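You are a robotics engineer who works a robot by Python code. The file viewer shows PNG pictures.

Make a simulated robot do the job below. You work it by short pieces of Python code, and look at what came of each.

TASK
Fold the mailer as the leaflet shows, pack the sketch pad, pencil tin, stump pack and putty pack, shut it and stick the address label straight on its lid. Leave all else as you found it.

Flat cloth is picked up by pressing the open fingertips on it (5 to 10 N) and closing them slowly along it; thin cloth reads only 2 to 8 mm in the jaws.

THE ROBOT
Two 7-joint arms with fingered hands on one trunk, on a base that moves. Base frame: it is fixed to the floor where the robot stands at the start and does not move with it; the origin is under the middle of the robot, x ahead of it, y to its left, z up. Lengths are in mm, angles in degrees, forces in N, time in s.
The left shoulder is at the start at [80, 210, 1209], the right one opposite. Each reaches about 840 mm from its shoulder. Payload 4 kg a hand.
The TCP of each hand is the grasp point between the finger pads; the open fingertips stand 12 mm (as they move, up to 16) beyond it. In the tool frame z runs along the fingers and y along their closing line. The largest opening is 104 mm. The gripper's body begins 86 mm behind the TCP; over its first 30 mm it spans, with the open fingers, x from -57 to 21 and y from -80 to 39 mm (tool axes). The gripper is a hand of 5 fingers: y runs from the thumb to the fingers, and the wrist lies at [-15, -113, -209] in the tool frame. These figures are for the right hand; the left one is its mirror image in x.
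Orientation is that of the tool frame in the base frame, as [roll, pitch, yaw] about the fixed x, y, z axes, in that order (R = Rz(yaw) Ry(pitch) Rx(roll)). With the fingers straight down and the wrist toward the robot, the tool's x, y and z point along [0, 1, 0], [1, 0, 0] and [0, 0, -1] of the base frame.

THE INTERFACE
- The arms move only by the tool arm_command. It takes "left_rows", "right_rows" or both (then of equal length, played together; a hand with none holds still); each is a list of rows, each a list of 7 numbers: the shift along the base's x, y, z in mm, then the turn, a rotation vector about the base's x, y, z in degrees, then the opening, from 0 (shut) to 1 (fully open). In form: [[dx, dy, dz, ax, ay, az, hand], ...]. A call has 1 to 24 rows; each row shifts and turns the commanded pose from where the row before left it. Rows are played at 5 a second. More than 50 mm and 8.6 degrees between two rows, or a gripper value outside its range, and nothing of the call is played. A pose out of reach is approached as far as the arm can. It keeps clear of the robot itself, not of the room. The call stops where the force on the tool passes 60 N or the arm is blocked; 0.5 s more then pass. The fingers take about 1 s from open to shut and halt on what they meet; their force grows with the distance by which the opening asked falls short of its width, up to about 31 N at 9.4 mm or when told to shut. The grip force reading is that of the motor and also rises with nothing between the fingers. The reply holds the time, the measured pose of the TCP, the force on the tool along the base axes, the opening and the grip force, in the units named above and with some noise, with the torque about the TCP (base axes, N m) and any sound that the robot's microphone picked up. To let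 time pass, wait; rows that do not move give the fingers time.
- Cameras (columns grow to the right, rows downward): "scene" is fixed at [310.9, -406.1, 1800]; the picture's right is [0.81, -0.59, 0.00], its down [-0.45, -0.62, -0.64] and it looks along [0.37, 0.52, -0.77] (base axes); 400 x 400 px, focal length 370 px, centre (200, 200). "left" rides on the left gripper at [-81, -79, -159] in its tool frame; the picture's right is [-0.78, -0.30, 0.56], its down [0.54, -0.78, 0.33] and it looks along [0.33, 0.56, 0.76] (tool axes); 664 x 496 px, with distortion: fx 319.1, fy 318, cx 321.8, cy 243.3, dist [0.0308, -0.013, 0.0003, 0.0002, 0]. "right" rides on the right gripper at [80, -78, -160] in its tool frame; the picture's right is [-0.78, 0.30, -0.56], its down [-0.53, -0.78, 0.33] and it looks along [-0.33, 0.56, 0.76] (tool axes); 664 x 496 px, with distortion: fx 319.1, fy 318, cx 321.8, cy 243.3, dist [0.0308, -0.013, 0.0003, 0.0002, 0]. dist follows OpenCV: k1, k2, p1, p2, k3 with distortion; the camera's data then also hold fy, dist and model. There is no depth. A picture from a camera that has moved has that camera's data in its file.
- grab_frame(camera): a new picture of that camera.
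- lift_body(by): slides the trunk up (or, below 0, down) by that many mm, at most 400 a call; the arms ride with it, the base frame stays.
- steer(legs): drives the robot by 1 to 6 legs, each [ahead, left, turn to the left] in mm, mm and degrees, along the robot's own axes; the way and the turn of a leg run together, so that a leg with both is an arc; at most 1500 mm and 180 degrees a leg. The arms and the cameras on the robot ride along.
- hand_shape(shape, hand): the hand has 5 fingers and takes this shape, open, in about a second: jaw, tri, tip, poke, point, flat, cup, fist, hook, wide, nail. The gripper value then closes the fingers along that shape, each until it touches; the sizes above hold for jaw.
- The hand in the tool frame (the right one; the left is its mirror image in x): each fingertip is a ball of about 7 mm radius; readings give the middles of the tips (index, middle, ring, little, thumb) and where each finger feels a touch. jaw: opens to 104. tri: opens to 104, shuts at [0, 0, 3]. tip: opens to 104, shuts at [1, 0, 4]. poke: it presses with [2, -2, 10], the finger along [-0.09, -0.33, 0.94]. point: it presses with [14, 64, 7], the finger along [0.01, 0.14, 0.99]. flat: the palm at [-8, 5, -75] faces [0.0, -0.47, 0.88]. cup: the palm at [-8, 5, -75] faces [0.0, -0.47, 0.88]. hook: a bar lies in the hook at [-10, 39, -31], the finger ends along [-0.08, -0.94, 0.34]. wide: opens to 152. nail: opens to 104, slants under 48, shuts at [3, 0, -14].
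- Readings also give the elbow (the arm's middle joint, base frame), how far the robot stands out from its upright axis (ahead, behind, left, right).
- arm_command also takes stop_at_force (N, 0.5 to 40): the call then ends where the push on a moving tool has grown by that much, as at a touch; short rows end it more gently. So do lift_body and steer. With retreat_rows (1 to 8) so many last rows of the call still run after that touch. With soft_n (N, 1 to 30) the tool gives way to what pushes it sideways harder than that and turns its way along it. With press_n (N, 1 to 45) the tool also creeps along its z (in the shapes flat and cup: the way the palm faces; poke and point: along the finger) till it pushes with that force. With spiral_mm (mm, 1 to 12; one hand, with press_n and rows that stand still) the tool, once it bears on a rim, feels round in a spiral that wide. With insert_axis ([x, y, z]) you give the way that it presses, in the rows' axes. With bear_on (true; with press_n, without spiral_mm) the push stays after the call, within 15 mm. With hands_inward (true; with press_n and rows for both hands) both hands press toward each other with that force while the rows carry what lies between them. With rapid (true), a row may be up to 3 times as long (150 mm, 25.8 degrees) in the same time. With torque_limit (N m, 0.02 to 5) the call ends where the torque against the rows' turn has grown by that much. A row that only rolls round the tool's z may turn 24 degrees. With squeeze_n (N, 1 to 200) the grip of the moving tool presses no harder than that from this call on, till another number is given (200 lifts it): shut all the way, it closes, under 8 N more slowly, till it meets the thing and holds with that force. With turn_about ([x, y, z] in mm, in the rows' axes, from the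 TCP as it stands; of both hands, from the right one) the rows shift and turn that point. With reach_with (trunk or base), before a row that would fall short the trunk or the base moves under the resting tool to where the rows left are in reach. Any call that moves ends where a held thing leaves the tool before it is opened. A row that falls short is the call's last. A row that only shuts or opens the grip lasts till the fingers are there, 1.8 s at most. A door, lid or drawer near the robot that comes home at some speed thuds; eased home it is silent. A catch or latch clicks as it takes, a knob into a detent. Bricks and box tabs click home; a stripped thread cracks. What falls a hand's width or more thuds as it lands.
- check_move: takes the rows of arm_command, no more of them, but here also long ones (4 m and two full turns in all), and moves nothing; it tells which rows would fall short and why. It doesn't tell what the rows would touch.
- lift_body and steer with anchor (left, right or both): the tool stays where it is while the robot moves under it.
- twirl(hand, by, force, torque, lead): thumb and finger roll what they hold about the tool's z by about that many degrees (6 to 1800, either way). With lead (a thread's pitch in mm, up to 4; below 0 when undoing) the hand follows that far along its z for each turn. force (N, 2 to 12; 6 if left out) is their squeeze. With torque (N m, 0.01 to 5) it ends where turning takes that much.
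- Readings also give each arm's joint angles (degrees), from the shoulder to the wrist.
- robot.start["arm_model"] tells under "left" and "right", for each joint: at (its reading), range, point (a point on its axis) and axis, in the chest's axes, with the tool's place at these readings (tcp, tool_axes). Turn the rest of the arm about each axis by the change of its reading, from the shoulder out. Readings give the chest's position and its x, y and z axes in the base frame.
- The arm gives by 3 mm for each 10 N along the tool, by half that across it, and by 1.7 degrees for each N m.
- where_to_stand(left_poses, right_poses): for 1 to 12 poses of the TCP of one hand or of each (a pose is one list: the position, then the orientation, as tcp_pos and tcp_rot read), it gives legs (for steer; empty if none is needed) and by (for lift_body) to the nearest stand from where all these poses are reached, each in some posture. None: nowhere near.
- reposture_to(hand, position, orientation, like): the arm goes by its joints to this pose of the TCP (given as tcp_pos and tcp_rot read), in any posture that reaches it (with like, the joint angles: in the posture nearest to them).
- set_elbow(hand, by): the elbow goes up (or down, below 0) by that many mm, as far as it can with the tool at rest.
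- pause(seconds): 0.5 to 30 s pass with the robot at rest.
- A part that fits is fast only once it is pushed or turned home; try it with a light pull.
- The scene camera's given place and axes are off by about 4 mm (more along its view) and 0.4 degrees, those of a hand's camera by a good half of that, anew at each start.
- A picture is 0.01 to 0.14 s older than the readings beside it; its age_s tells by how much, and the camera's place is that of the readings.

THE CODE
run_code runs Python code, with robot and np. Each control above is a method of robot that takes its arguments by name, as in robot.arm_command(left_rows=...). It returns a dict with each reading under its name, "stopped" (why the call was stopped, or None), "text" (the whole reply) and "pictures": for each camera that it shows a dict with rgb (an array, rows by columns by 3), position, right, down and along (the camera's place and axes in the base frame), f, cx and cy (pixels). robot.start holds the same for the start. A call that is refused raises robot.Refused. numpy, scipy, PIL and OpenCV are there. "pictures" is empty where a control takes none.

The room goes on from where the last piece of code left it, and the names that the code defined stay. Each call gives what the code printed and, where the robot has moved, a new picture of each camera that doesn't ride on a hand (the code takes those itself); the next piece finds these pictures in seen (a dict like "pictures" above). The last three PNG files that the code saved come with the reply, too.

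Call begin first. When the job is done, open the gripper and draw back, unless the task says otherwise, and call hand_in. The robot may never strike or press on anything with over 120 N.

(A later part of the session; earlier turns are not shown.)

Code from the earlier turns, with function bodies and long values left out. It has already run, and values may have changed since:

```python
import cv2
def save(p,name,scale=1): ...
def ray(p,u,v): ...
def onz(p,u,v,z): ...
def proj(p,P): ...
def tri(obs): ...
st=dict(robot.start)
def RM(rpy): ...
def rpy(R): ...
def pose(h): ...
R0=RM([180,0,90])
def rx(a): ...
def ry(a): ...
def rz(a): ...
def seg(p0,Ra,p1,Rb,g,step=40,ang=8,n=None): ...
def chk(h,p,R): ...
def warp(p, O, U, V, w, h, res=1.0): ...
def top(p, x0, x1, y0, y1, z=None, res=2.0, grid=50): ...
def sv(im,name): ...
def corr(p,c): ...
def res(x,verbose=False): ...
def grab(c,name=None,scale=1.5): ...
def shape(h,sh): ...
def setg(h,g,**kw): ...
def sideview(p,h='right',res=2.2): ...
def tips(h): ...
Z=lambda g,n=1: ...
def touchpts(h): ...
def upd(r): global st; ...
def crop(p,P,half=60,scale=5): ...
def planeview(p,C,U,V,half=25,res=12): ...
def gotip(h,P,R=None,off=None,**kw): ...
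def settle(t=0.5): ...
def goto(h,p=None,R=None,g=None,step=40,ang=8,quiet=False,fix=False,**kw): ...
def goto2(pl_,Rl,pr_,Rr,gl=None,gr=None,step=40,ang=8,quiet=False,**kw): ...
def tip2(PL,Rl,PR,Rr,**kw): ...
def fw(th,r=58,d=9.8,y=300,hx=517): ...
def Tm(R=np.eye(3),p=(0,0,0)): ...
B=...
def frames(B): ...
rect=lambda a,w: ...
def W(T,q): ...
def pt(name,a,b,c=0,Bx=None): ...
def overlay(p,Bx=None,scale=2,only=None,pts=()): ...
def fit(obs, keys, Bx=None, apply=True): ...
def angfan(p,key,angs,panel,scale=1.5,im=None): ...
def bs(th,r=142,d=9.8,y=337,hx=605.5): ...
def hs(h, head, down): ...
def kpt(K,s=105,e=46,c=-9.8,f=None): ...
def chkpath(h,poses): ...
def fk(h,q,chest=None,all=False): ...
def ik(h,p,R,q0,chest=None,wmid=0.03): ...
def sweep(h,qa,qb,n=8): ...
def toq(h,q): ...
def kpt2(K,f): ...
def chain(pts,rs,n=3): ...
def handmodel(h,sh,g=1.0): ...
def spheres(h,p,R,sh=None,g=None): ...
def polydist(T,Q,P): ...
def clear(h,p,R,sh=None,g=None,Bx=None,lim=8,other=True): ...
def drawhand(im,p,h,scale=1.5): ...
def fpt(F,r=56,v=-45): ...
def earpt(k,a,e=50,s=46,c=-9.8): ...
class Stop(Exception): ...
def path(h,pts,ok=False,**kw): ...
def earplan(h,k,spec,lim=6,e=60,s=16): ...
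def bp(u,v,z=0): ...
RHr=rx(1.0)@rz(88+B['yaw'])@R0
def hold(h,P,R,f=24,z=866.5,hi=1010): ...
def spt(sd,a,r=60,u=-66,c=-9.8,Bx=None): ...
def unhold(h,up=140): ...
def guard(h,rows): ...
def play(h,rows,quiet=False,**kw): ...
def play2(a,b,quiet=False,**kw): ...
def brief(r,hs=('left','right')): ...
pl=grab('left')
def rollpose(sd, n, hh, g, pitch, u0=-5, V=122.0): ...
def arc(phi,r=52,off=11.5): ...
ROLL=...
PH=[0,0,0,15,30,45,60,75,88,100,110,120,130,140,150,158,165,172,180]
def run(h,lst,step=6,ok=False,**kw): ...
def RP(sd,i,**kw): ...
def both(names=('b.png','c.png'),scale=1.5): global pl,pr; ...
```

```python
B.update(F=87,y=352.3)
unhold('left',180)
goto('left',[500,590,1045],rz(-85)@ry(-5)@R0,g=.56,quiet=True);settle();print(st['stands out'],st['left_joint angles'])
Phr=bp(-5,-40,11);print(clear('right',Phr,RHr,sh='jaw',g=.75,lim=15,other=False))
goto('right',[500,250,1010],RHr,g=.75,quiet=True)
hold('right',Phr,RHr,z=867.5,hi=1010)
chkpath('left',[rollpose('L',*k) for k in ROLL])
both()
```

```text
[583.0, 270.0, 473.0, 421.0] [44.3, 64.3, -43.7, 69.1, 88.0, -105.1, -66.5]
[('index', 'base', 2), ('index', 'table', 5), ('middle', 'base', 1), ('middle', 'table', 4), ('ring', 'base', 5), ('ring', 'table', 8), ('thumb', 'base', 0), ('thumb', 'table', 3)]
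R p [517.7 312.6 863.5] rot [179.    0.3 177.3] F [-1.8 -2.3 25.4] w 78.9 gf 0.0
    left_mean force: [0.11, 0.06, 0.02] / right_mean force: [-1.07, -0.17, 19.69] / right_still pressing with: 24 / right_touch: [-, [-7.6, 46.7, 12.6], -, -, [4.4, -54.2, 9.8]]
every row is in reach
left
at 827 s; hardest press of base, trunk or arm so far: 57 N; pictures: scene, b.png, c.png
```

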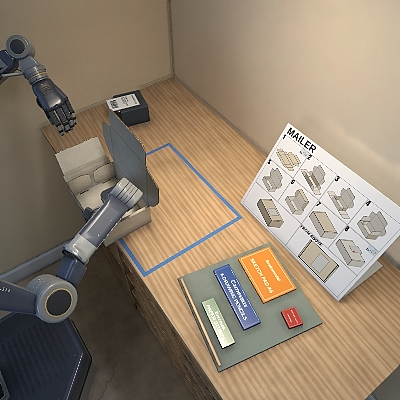

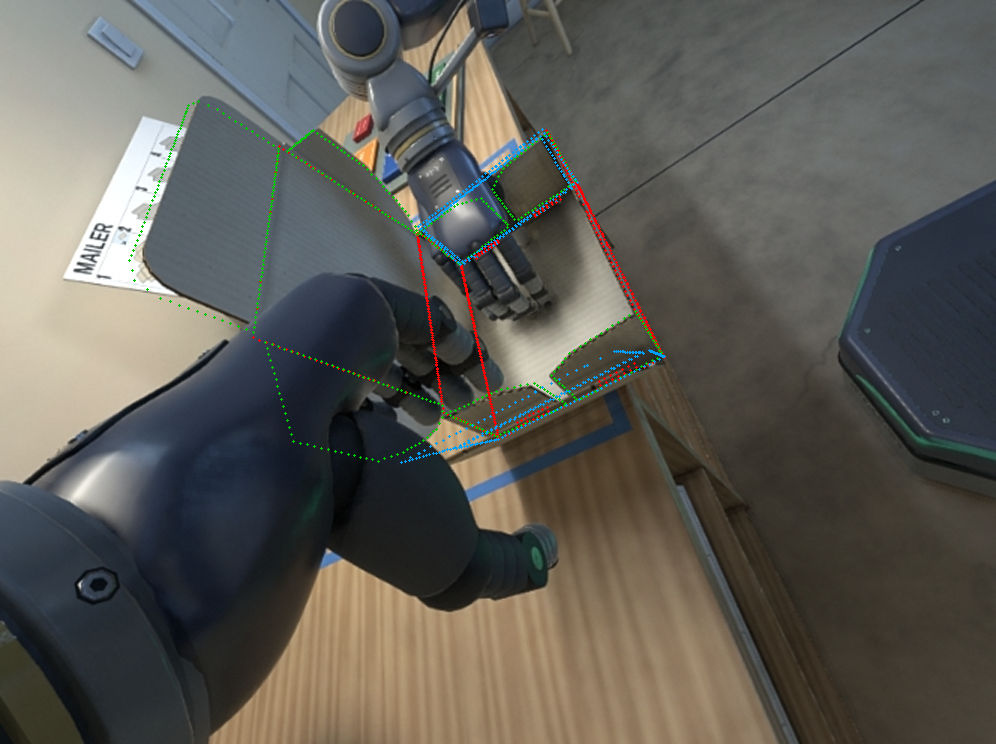

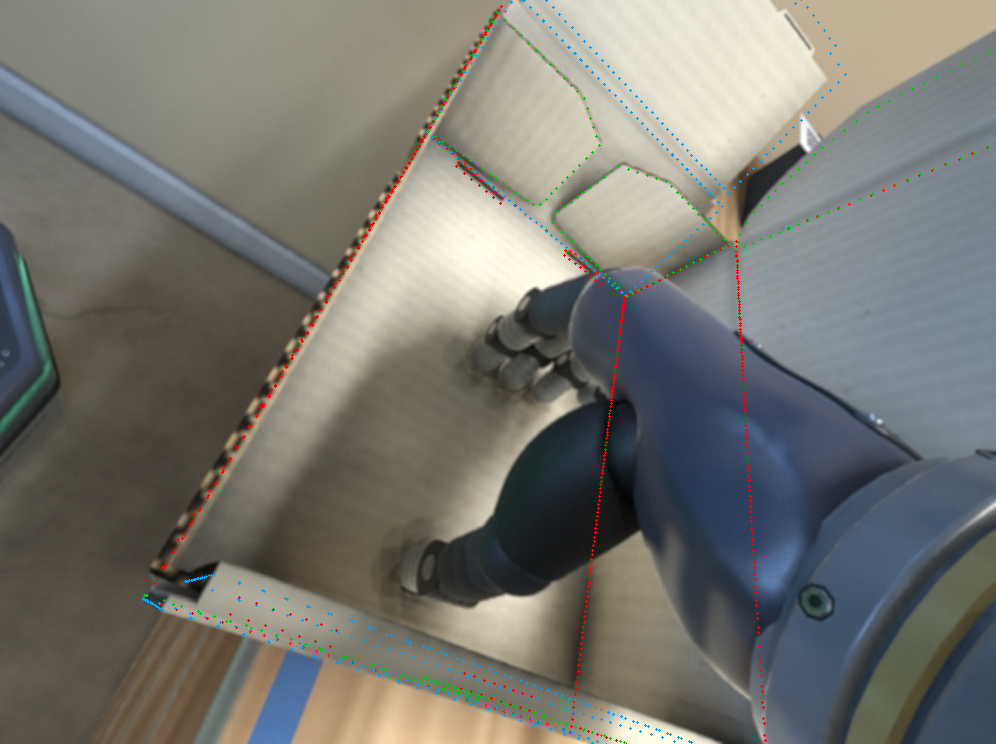

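```python
p,R=rollpose('L',-92,122,.56,-12)
run('left',[(p+[0,0,60],R,.56)],step=20,quiet=True)
run('left',[(p,R,.56)],step=8,quiet=True,stop_at_force=4);settle();print(st['stands out'])
run('left',[RP('L',i) for i in range(1,6)],step=6,stop_at_force=8);settle(0.6);print(touchpts('left'),st['left_mean force'])
run('left',[RP('L',i) for i in range(6,9)],step=6,stop_at_force=8);settle(0.6);print(touchpts('left'),st['left_mean force'],tips('left'))
B.update(sL=90,rL=44,iL=44,eFL=90,eKL=90);both()
```

```text
[602.0, 270.0, 464.0, 346.0]
L p [519.2 478.8 963.2] rot [167.9  -0.1  -0.9] F [0.5 3.  1.4] w 56.7 gf 0.0
    left_touch: [[-10.9, 35.5, 12.7], [11.7, 39.4, 10.3], -, -, -] / right_still pressing with: 24 / right_touch: [[10.1, 44.5, 11.9], -, -, -, [4.3, -52.7, 10.0]]
[(0, [508.5, 438.7, 960.1]), (1, [527.2, 438.5, 960.7])] [0.58, 2.51, 1.6]
L p [517.1 452.9 933.2] rot [167.9   0.   -0.9] F [-0.1  0.   1.5] w 54.5 gf 0.0
    left_touch: [-, [8.5, 32.3, 11.9], -, -, -] / right_still pressing with: 24 / right_touch: [[10.8, 44.6, 11.5], -, -, -, [4.5, -53.1, 10.6]]
[(1, [525.4, 417.5, 929.0])] [-0.23, 0.58, 1.41] [[510.9 419.1 936.8]
 [528.1 419.4 936.6]
 [544.  418.6 941.1]
 [558.6 418.2 953. ]
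 [516.4 486.4 923.2]]
at 844 s; hardest press of base, trunk or arm so far: 57 N; pictures: scene, b.png, c.png
```

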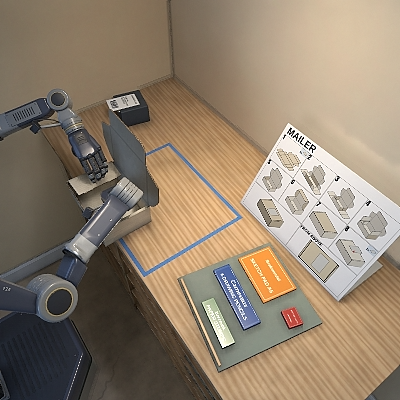

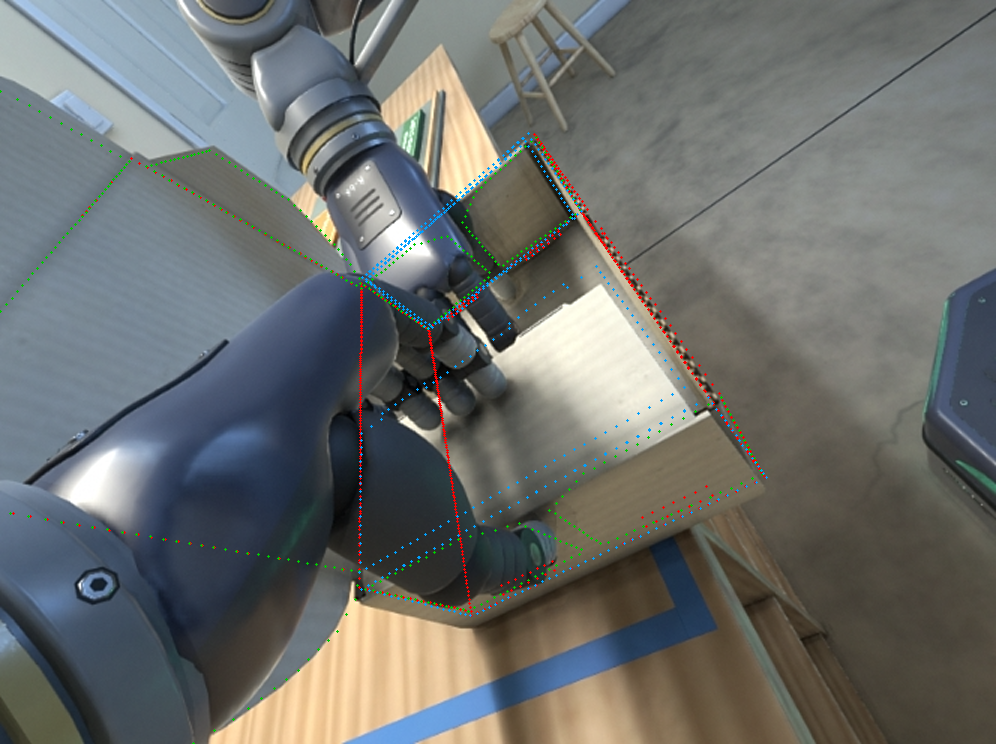

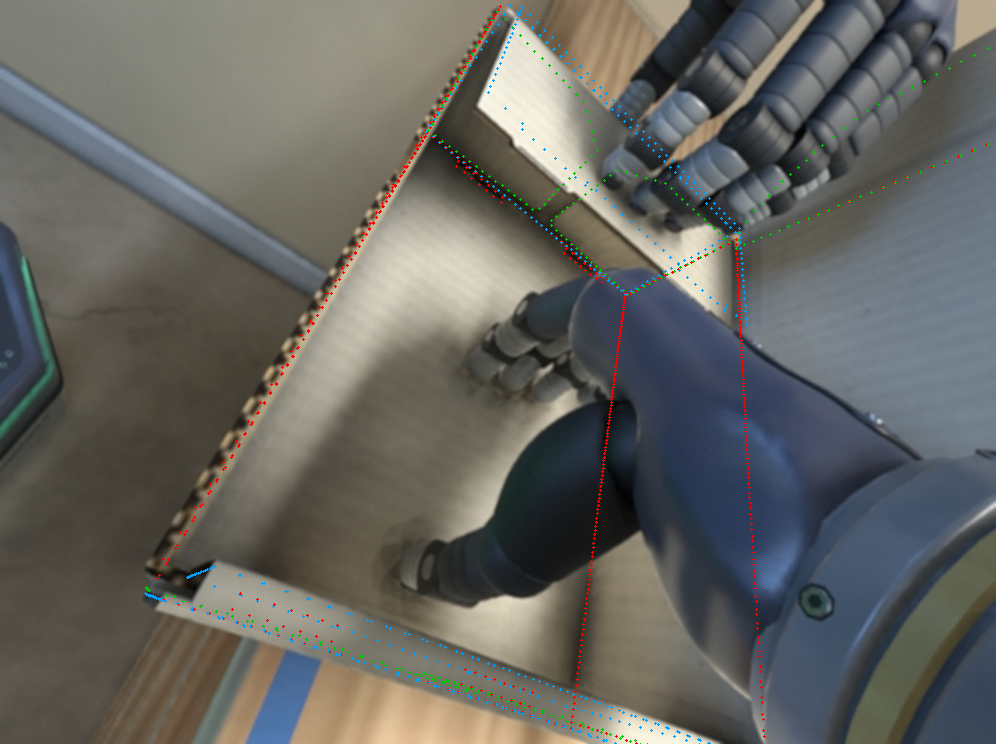

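```python
for idx in ((9,10),(11,12),(13,14),(15,),(16,)):
    run('left',[RP('L',i,V=122.5) for i in idx],step=4,stop_at_force=10,squeeze_n=15,quiet=True);settle(0.6);print(PH[idx[-1]],st['left_gripper_width'],st['left_gripper_force'],st['left_mean force'],tips('left')[[1,4]].ravel())
r_=play('left',Z(0,12),squeeze_n=200,soft_n=3);print(st['left_mean force'],st['left_gripper_width'],st['left_gripper_force'])
B.update(rL=90,iL=90);both()
```

```text
110 49.1 1.0 [-0.12, 4.15, 4.52] [530.2 418.7 915.4 519.2 485.2 906.2]
130 44.8 1.0 [0.23, 3.13, 4.61] [528.6 422.6 897.5 519.7 483.9 893.9]
150 33.9 5.1 [0.3, 3.63, 4.53] [529.3 434.5 884.2 517.8 482.8 883.1]
158 31.1 4.4 [1.1, 2.98, 3.97] [526.4 438.6 878.4 515.6 483.5 877.7]
165 25.3 8.4 [-2.45, 3.35, 4.36] [528.1 445.1 876.5 517.1 482.9 877.3]
L p [518.  471.  879.3] rot [-179.8    0.3   -0.7] F [-0.3  4.4  0.2] w 17.3 gf 31.1
    left_mean force: [-0.38, 5.05, 1.06] / left_touch: [[-7.6, 10.3, 3.4], [10.2, 10.0, 3.6], [27.4, 8.9, -0.3], -, [-0.6, -7.1, 1.6]] / right_mean force: [-1.05, -2.5, 24.3] / right_still pressing with: 24 / right_touch: [[10.3, 44.0, 12.4], -, -, -, [4.6, -54.3, 10.2]]
[-0.38, 5.05, 1.06] 17.3 31.1
at 859 s; hardest press of base, trunk or arm so far: 57 N; pictures: scene, b.png, c.png
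```

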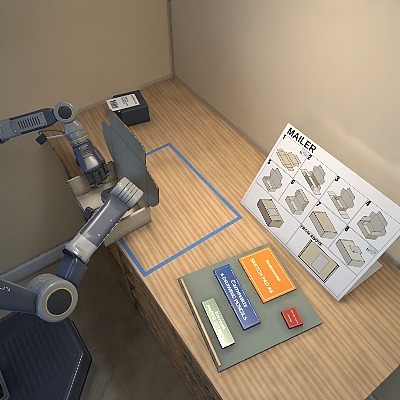

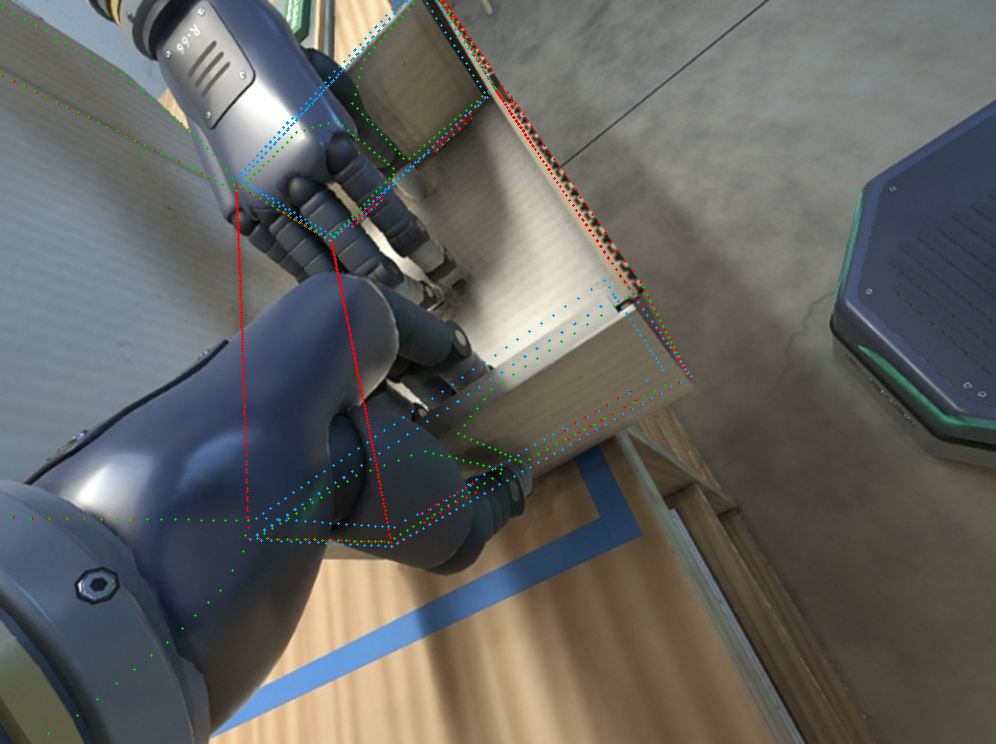

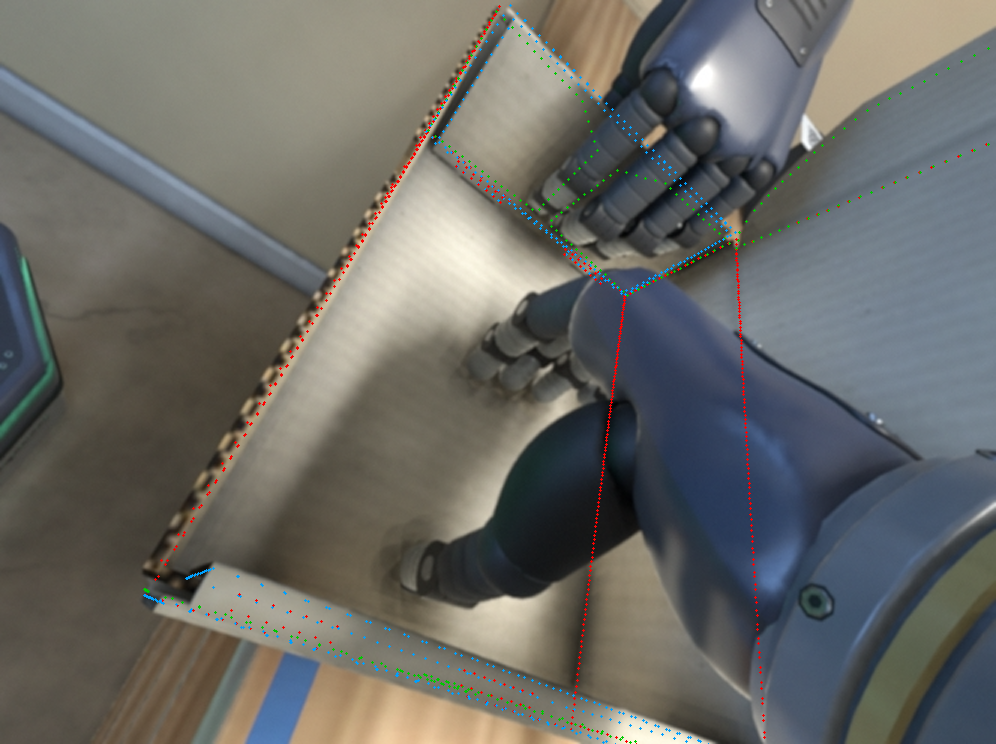

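```python
for i in range(6):
    r_=play('left',[[0,1.2,0.25,0,0,0,0]]+Z(0,3),quiet=True);print(st['left_gripper_width'],st['left_force'],[l_ for l_ in r_['text'].split('\n') if 'heard' in l_])
    if 'click' in r_['text'] or st['left_gripper_width']<13.5 or st['left_force'][1]<-12:break
both()
```

```text
11.7 [-0.7, 5.6, 0.9] ['heard: click, click']
at 861 s; hardest press of base, trunk or arm so far: 57 N; pictures: scene, b.png, c.png
```

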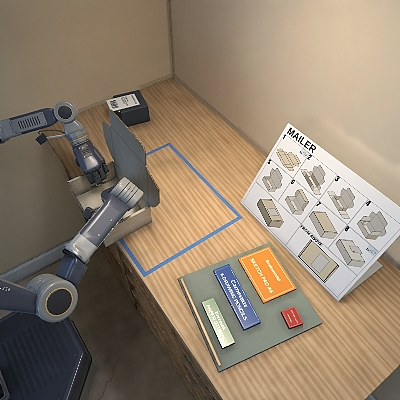

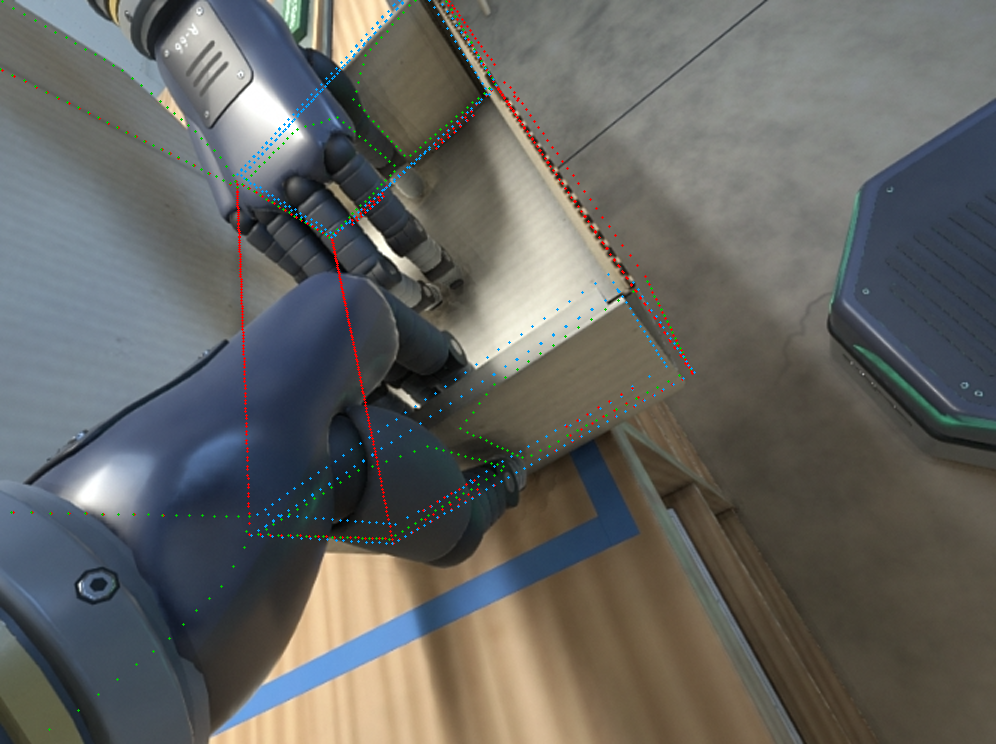

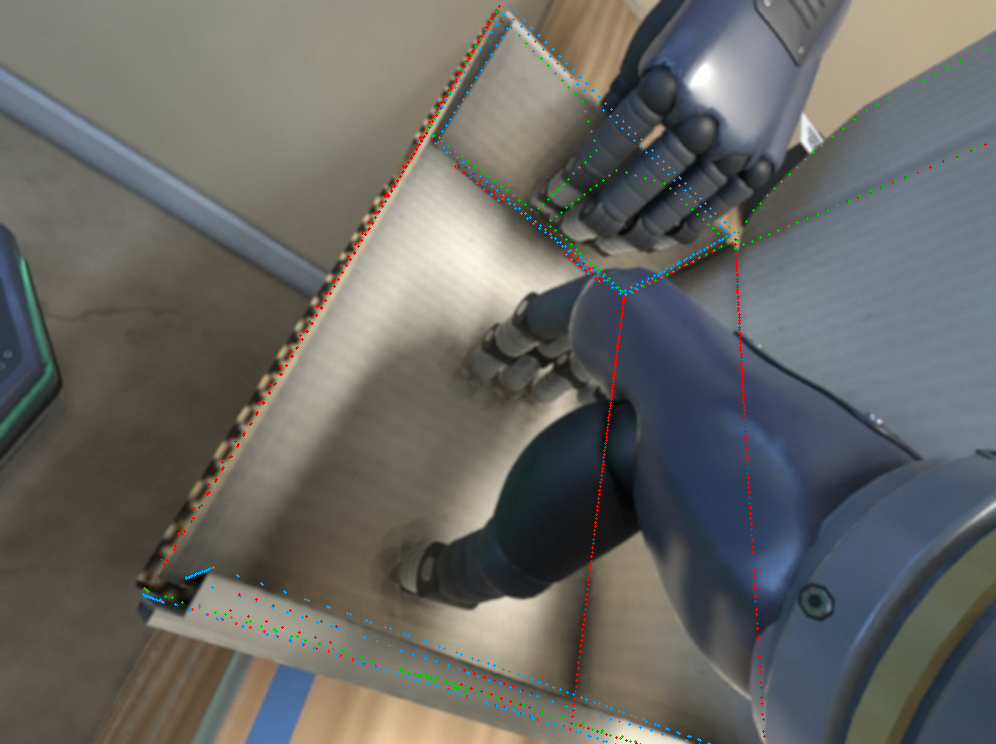

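```python
unhold('right',160)
goto('right',[480,80,1030],rz(55)@R0,quiet=True)
play('left',Z(0,2),squeeze_n=15)
play('left',[[4,-3.3,0,0,0,0,0]]*15,stop_at_force=8)
play('left',Z(.35,3),quiet=True,squeeze_n=200)
play('left',[[0,0,15,0,0,0,.35]]*8,stop_at_force=5,quiet=True)
goto('left',[540,450,1030],rz(-65)@R0,quiet=True)
B.update(x=B['x']+60,y=B['y']-49.5,F=88)
both()
```

```text
L p [516.8 467.7 879.4] rot [-179.8    0.3   -0.6] F [ 0.6  0.  -0.6] w 9.7 gf 14.9
    left_mean force: [0.06, -0.1, 0.22] / left_touch: [[-6.0, 6.4, 3.2], [10.1, 5.1, 2.0], [26.4, 2.8, 0.2], -, [-0.6, -4.0, 2.3]] / right_mean force: [-0.13, -0.07, -0.15]
L p [578.2 418.7 879.5] rot [-179.8    0.4   -0.7] F [-0.1 -0.4  0.3] w 10.2 gf 14.7
    left_touch: [[-5.8, 6.1, 3.1], [10.8, 5.6, 1.3], [27.0, 4.5, -0.3], -, [0.4, -3.3, 2.1]]
at 880 s; hardest press of base, trunk or arm so far: 57 N; pictures: scene, b.png, c.png
```

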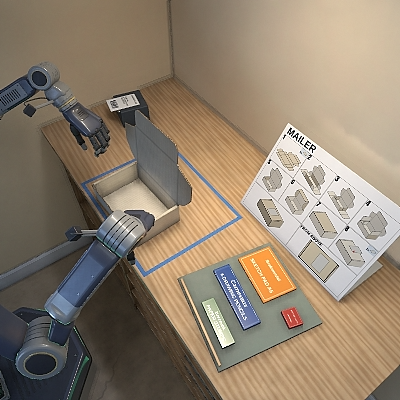

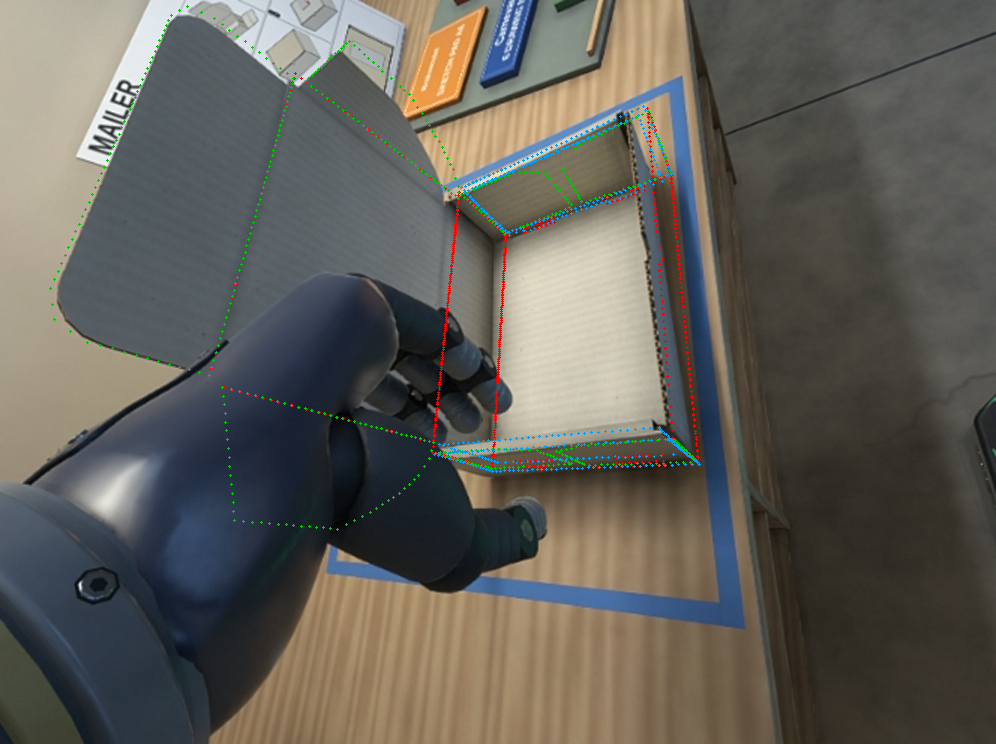

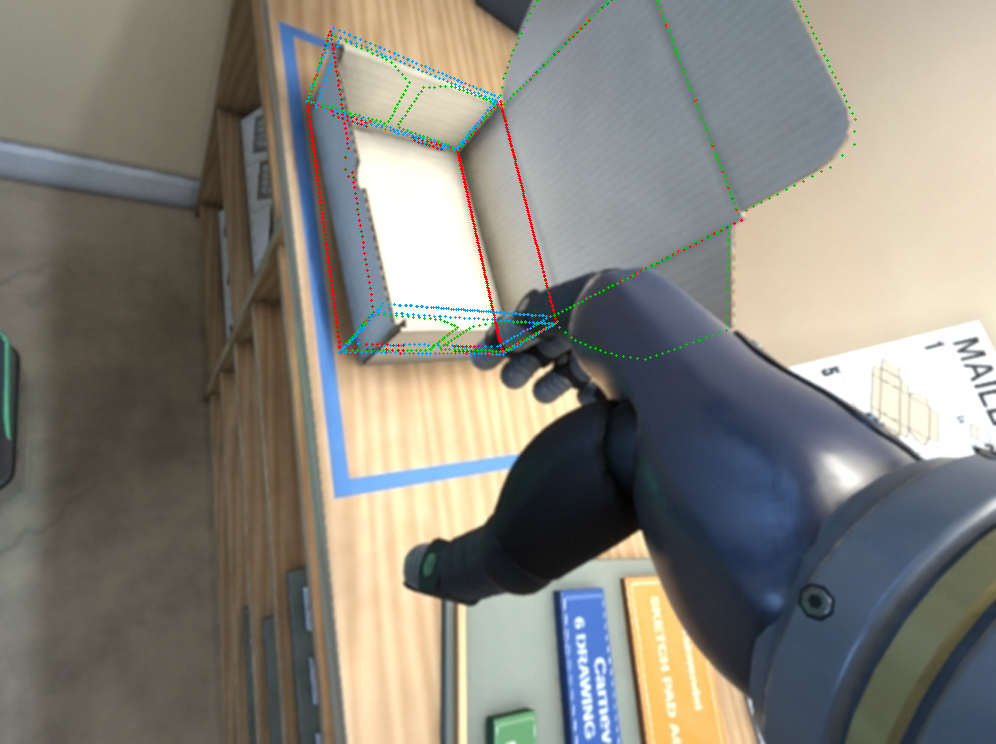

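```python
B.update(x=585,y=301,yaw=1.7)
goto2([430,480,1100],rz(-30)@R0,[430,60,1100],rz(10)@R0,quiet=True)
r_=upd(robot.lift_body(by=70))
r_=upd(robot.steer(legs=[[0,-240,0],[110,0,0]]));brief(r_);print(st['robot x, y, heading'],st['chest position'])
goto('right',[560,-330,1080],rz(15)@R0,quiet=True)
goto('left',[560,40,1080],rz(-30)@R0,quiet=True);settle()
g1=grab('left','l.png');g2=grab('right','r.png')
sv(top(g1,460,900,-350,60,z=866,res=2.5),'a.png')
```

```text
L p [ 537.   234.1 1169.1] rot [-179.7    0.1   59.9] F [ 0.2 -0.4 -0.5] w 35.9 gf 0.0
R p [ 534.9 -185.9 1171.2] rot [-179.8   -0.1   99.9] F [-0.3  0.7  0.2] w 79.1 gf 0.0
[86.9, 97.3, -0.2] [89.4, 96.9, 1309.0]
at 893 s; hardest press of base, trunk or arm so far: 57 N; pictures: scene, l.png, r.png, a.png
```

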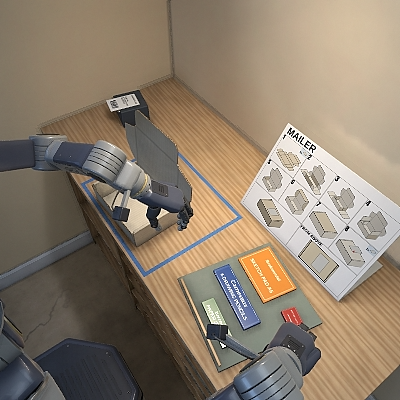

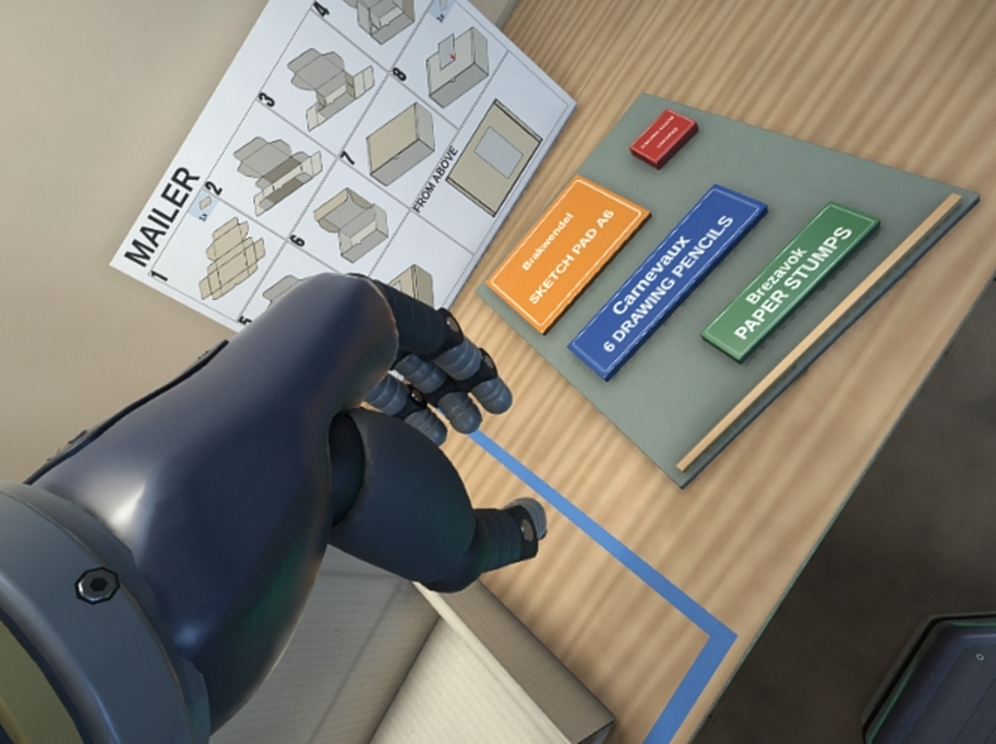

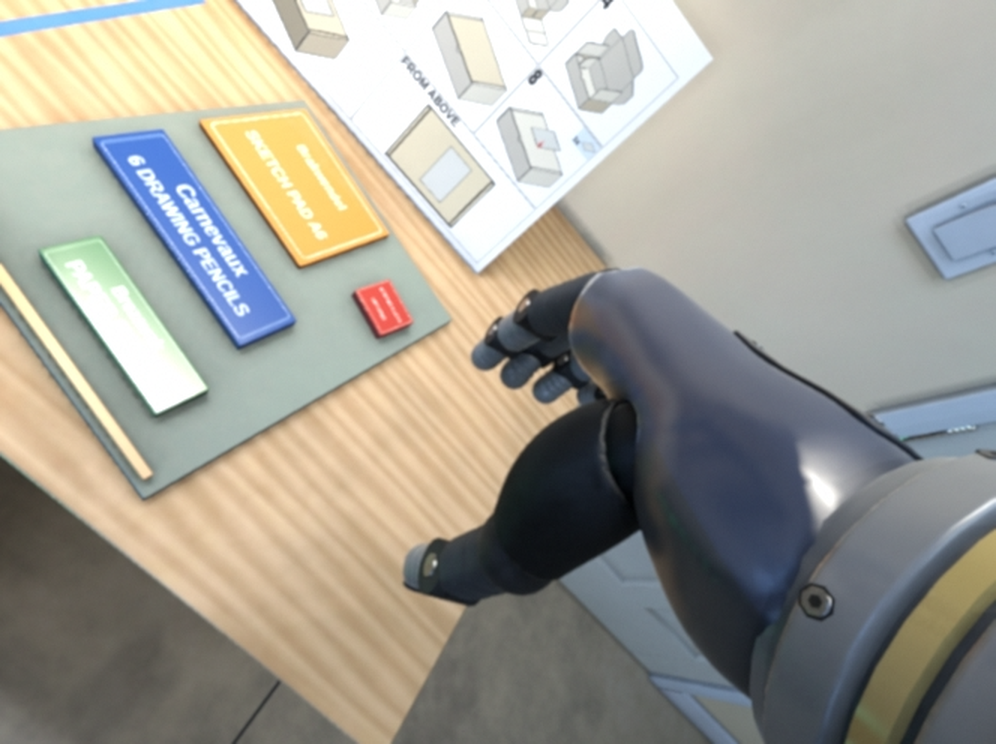

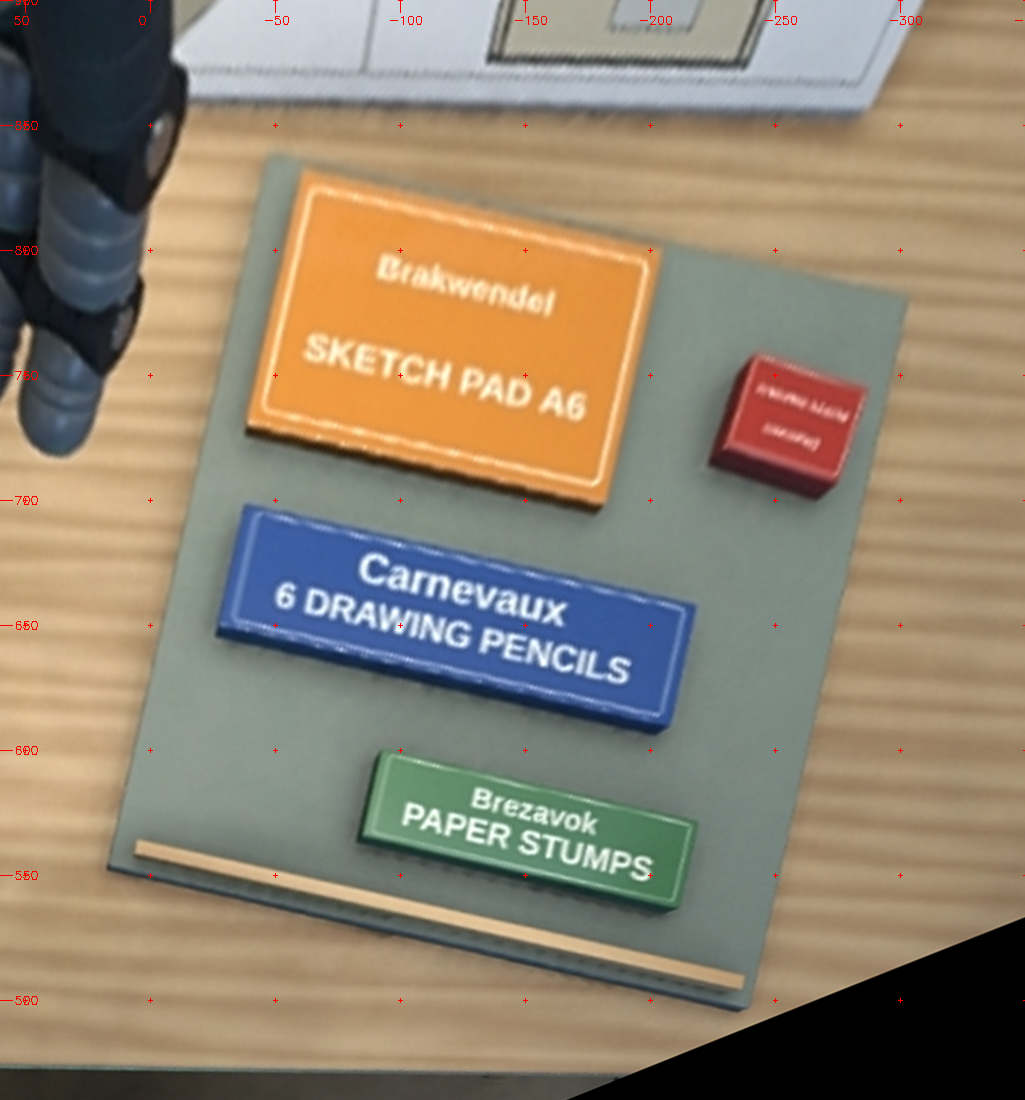

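```python
C1={'pad':[(484,283),(578,175),(650,214),(541,333)],'tin':[(567,346),(716,184),(767,205),(607,377)],'stump':[(702,334),(833,201),(880,220),(741,358)],'putty':[(629,146),(671,109),(697,122),(658,160)],'mat':[(981,195),(642,93),(479,288)]}
C2={'pad':[(304,108),(388,233),(300,263),(202,121)],'tin':[(162,130),(295,320),(238,344),(94,138)],'stump':[(101,237),(207,389),(155,413),(41,252)],'putty':[(388,280),(411,321),(379,335),(355,291)],'mat':[(143,498),(451,321),(302,101)]}
G={}
for k in C1:
    T=[tri([(g1,a[0]/1.5,a[1]/1.5),(g2,b[0]/1.5,b[1]/1.5)]) for a,b in zip(C1[k],C2[k])];P=np.array([t[0] for t in T])
    print(k,P.tolist().__repr__()[:0],np.round(P,1).tolist(),[t[1][0] for t in T])
    if k!='mat':
        e=(P[0]-P[1]+P[3]-P[2])/2;d=(P[0]-P[3]+P[1]-P[2])/2
        G[k]=dict(c=P.mean(0),L=np.linalg.norm(e[:2]),Wd=np.linalg.norm(d[:2]),yaw=np.degrees(np.arctan2(e[1],e[0]))-90);print('   ',G[k])
```

```text
pad  [[831.4, -60.0, 865.0], [795.8, -202.8, 866.9], [697.4, -179.4, 866.0], [731.9, -38.7, 863.8]] [1.2, 0.0, 0.9, 0.3]
    {'c': array([ 764.1, -120.2,  865.4]), 'L': np.float64(146.0184767807637), 'Wd': np.float64(101.43051999420726), 'yaw': np.float64(-13.874844799844993)}
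tin  [[695.0, -37.8, 868.8], [653.7, -215.0, 870.5], [606.6, -203.9, 871.4], [646.3, -29.2, 870.7]] [0.8, 0.1, 0.2, 1.0]
    {'c': array([ 650.4, -121.5,  870.3]), 'L': np.float64(180.5530385429284), 'Wd': np.float64(48.88807409740393), 'yaw': np.float64(-12.954168870241986)}
stump  [[597.7, -92.4, 868.5], [567.7, -215.9, 870.9], [535.5, -207.9, 870.4], [564.1, -85.8, 869.4]] [0.2, 0.2, 0.1, 0.2]
    {'c': array([ 566.3, -150.5,  869.8]), 'L': np.float64(126.28874274796816), 'Wd': np.float64(33.71972642885642), 'yaw': np.float64(-13.420320494233508)}
putty  [[752.0, -238.0, 872.1], [734.0, -280.5, 873.2], [700.7, -269.6, 871.7], [714.2, -227.1, 873.5]] [1.4, 0.8, 0.8, 0.5]
    {'c': array([ 725.2, -253.8,  872.6]), 'L': np.float64(45.29545566053866), 'Wd': np.float64(37.20626476897747), 'yaw': np.float64(-20.311448825447656)}
mat  [[496.4, -243.3, 859.1], [787.4, -309.8, 855.7], [835.9, -52.9, 864.1]] [0.1, 1.4, 0.5]
at 893 s; hardest press of base, trunk or arm so far: 57 N; pictures: none, as the robot has not moved
```

```python
goto('left',[430,380,1130],rz(-30)@R0,quiet=True)
RP_=rz(-13.5)@R0
goto('right',[700,-130,1000],RP_,quiet=True)
shape('right','wide')
for w in (100,104,112,120):
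    play('right',Z(w/152,4),quiet=True);print(w,st['right_gripper_width'],st['right_fingertips'])
chkpath('right',[([765,-121,950],RP_),([765,-121,868],RP_),([765,-121,1000],RP_),([560,100,1000],R0),([580,301,1000],R0),([585,301,866],R0)])
```

```text
100 95.7 [[6.4, 52.0, 5.2], [-11.4, 56.7, 4.1], [-27.6, 57.6, 0.5], [-43.1, 55.6, -19.4], [-0.7, -57.8, 1.8]]
104 104.8 [[5.9, 58.1, 3.4], [-10.5, 59.2, 3.6], [-26.8, 59.4, 1.5], [-42.0, 53.4, -17.5], [0.3, -59.8, 2.1]]
112 110.8 [[5.8, 62.0, 0.8], [-10.2, 63.2, 2.3], [-26.8, 64.8, -2.1], [-42.7, 60.6, -21.8], [-0.2, -63.8, -0.3]]
120 121.1 [[5.6, 65.9, -3.2], [-10.6, 67.4, -0.3], [-26.6, 67.3, -4.2], [-43.1, 64.9, -26.1], [-0.6, -67.5, -3.1]]
every row is in reach
right
at 905 s; hardest press of base, trunk or arm so far: 57 N; pictures: scene
```

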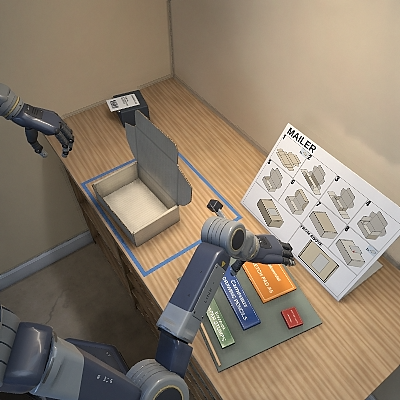

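```python
goto('right',[765,-120,900],RP_,g=119/152,quiet=True);settle()
pr=grab('right','r.png');print(tips('right'),st['right_joint angles'])
im=top(pr,660,880,-240,-10,z=865.4,res=4,grid=25)
for T in tips('right'):cv2.circle(im,(int((-10-T[1])*4),int((880-T[0])*4)),28,(0,255,0),1)
sv(im,'a.png')
```

```text
[[ 832.  -129.9  901. ]
 [ 827.5 -146.5  897.9]
 [ 824.6 -161.7  903. ]
 [ 816.8 -177.2  922.5]
 [ 699.9 -104.3  902.2]] [22.2, 51.6, -57.4, 50.9, 18.7, -55.8, 40.0]
at 907 s; hardest press of base, trunk or arm so far: 57 N; pictures: scene, r.png, a.png
```

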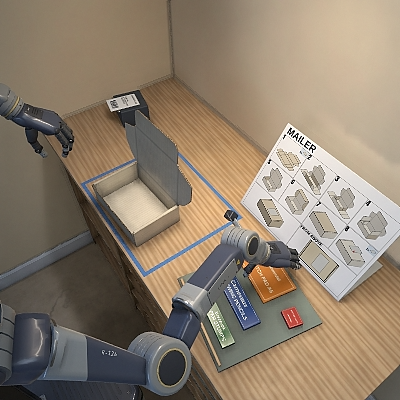

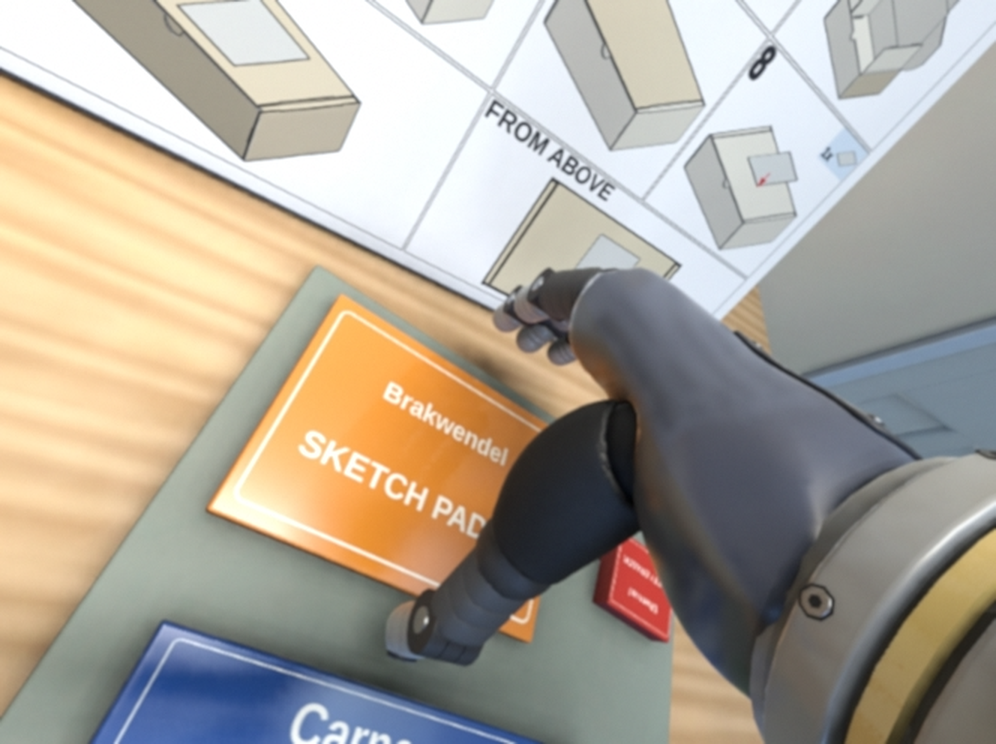

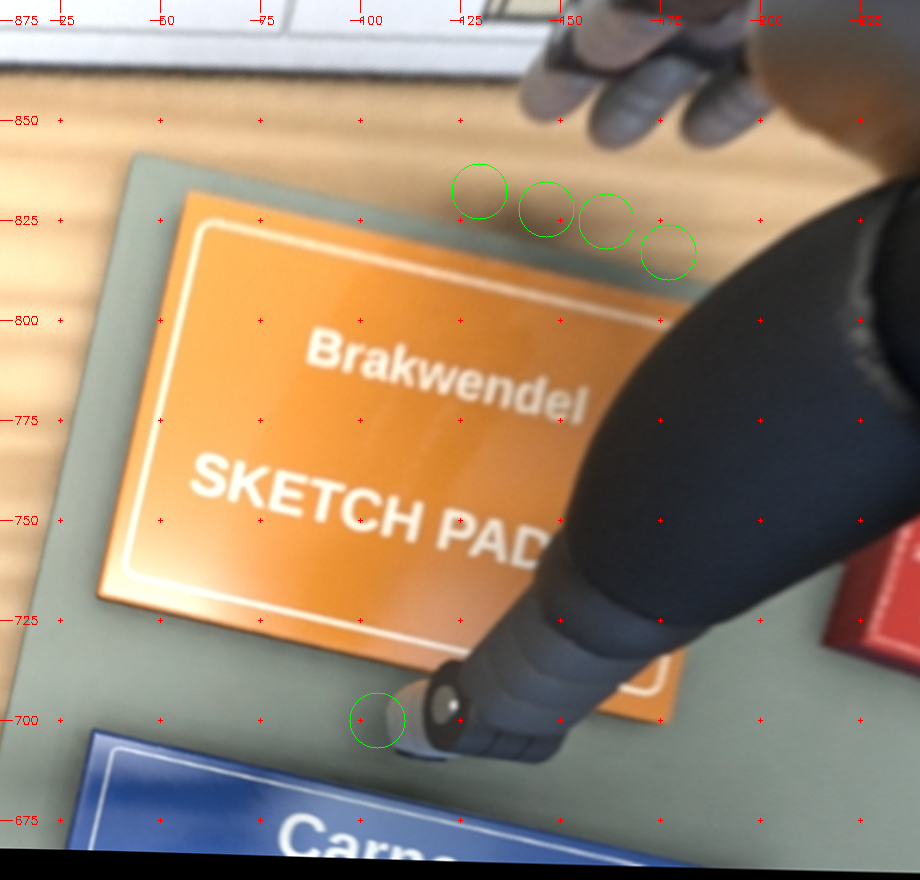

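```python
RP_=rz(-12.7)@R0
goto('right',[765.5,-115.5,872],RP_,quiet=True,step=10,stop_at_force=3)
play('right',[[0,0,-2,0,0,0,119/152]]*9,stop_at_force=1.5);print(touchpts('right'),tips('right')[:,2])
```

```text
R p [ 762.5 -117.5  863.6] rot [-179.8   -0.1   77.2] F [-0.6 -1.  -0.9] w 121.4 gf 0.0
    stopped in row 7 (right hand): the force on the tool changed by as much as was asked; the commanded pose now lies on the row's line, as far along as the tool got
None [865.5 864.2 867.5 887.1 866.9]
at 912 s; hardest press of base, trunk or arm so far: 57 N; pictures: scene
```

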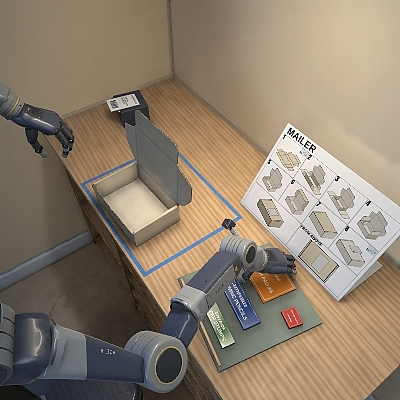

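```python
settle(1);print(pose('right')[0],touchpts('right'),st['right_mean force'])
play('right',[[0,0,-1,0,0,0,119/152]]*8,stop_at_force=2.5);settle();print(touchpts('right'),tips('right'),st['right_mean force'])
```

```text
[ 762.6 -117.4  864.1] [(1, [825.6, -142.9, 856.6])] [-0.14, -0.06, -0.07]
R p [ 764.9 -117.7  864.2] rot [180.    0.   77.3] F [-1.4  0.7  3.8] w 120.7 gf 7.4
    right_touch: [[4.9, 61.6, 5.3], [-10.7, 65.4, 6.2], -, -, [2.3, -66.6, 6.3]] / stopped in row 4 (right hand): the force on the tool changed by as much as was asked; the commanded pose now lies on the row's line, as far along as the tool got
[(0, [828.5, -125.2, 858.7]), (1, [825.3, -142.8, 858.5]), (4, [703.2, -102.4, 858.8])] [[ 827.  -125.6  864.9]
 [ 826.3 -143.2  864.2]
 [ 824.7 -158.6  868.5]
 [ 817.2 -174.1  888.1]
 [ 705.8 -104.2  865.9]] [-0.81, 0.48, 3.33]
at 915 s; hardest press of base, trunk or arm so far: 57 N; pictures: scene
```

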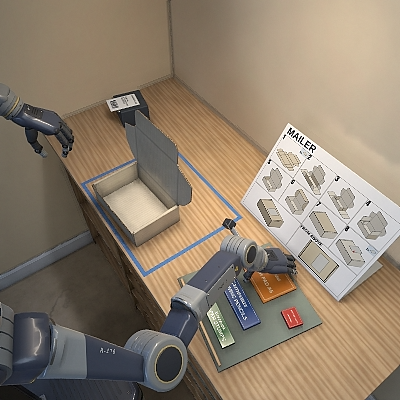

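```python
play('right',Z(0,6),press_n=2,squeeze_n=18);print(touchpts('right'),tips('right')[:,2])
r_=play('right',[[0,0,2,0,0,0,0]]*8);settle(0.7);print(touchpts('right'),st['right_mean force'],st['right_gripper_width'],st['right_gripper_force'])
pr=grab('right','r.png')
```

```text
R p [ 768.  -117.2  866.5] rot [-180.     0.1   77.3] F [ 4.2 -1.1  5.2] w 101.1 gf 17.9
    left_mean force: [0.09, 0.09, 0.13] / right_mean force: [2.16, -0.05, 3.08] / right_touch: [[6.5, 54.0, 1.5], [-14.0, 63.1, 9.9], [-26.5, 53.5, 2.5], -, [-0.1, -50.9, 2.3]]
[(0, [822.1, -122.7, 865.0]), (1, [826.5, -144.7, 856.6]), (2, [814.4, -154.8, 864.0]), (4, [718.3, -106.1, 864.2])] [863.7 864.2 866.5 882.6 863.7]
R p [ 764.8 -118.9  880.2] rot [179.9   0.2  77.4] F [-0.7  0.4 -1.4] w 99.5 gf 17.9
    right_touch: [[6.4, 52.8, 3.1], [-10.9, 52.9, 2.6], [-26.7, 52.3, 3.7], -, [-0.9, -51.7, 4.1]]
[(0, [817.4, -125.0, 877.0]), (1, [814.4, -141.3, 877.2]), (2, [809.7, -156.7, 877.1]), (4, [713.6, -106.9, 874.8])] [0.28, -0.11, -0.95] 100.0 17.9
at 919 s; hardest press of base, trunk or arm so far: 57 N; pictures: scene, r.png
```

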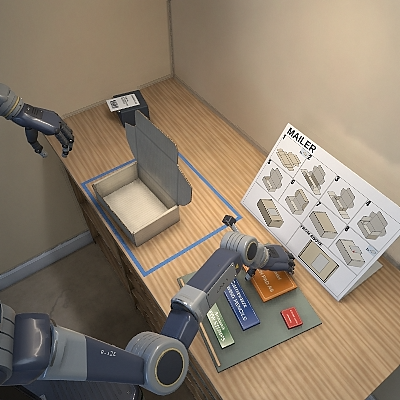

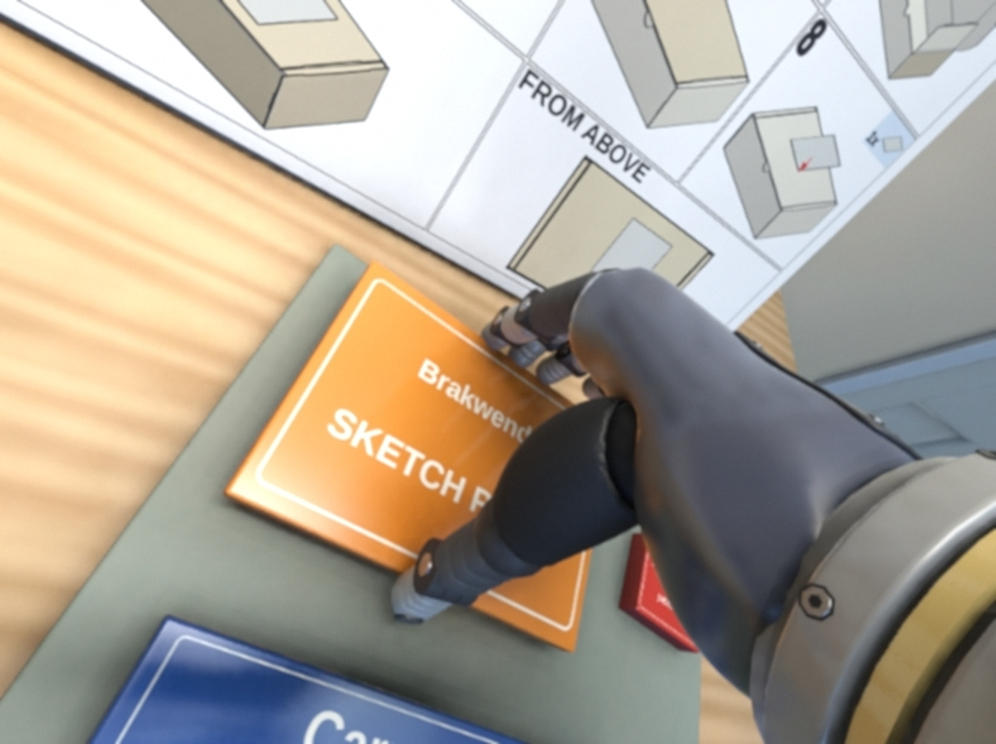

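```python
settle(2);print(st['right_touch'],st['right_gripper_width'],st['right_mean force'])
pl=grab('left','l.png',2);sv(overlay(pl,scale=2),'a.png')
```

```text
Traceback (most recent call last):
  File "code106", line 2, in <module>
    settle(2);print(st['right_touch'],st['right_gripper_width'],st['right_mean force'])
                    ~~^^^^^^^^^^^^^^^
KeyError: 'right_touch'
at 921 s; hardest press of base, trunk or arm so far: 57 N; pictures: scene
```

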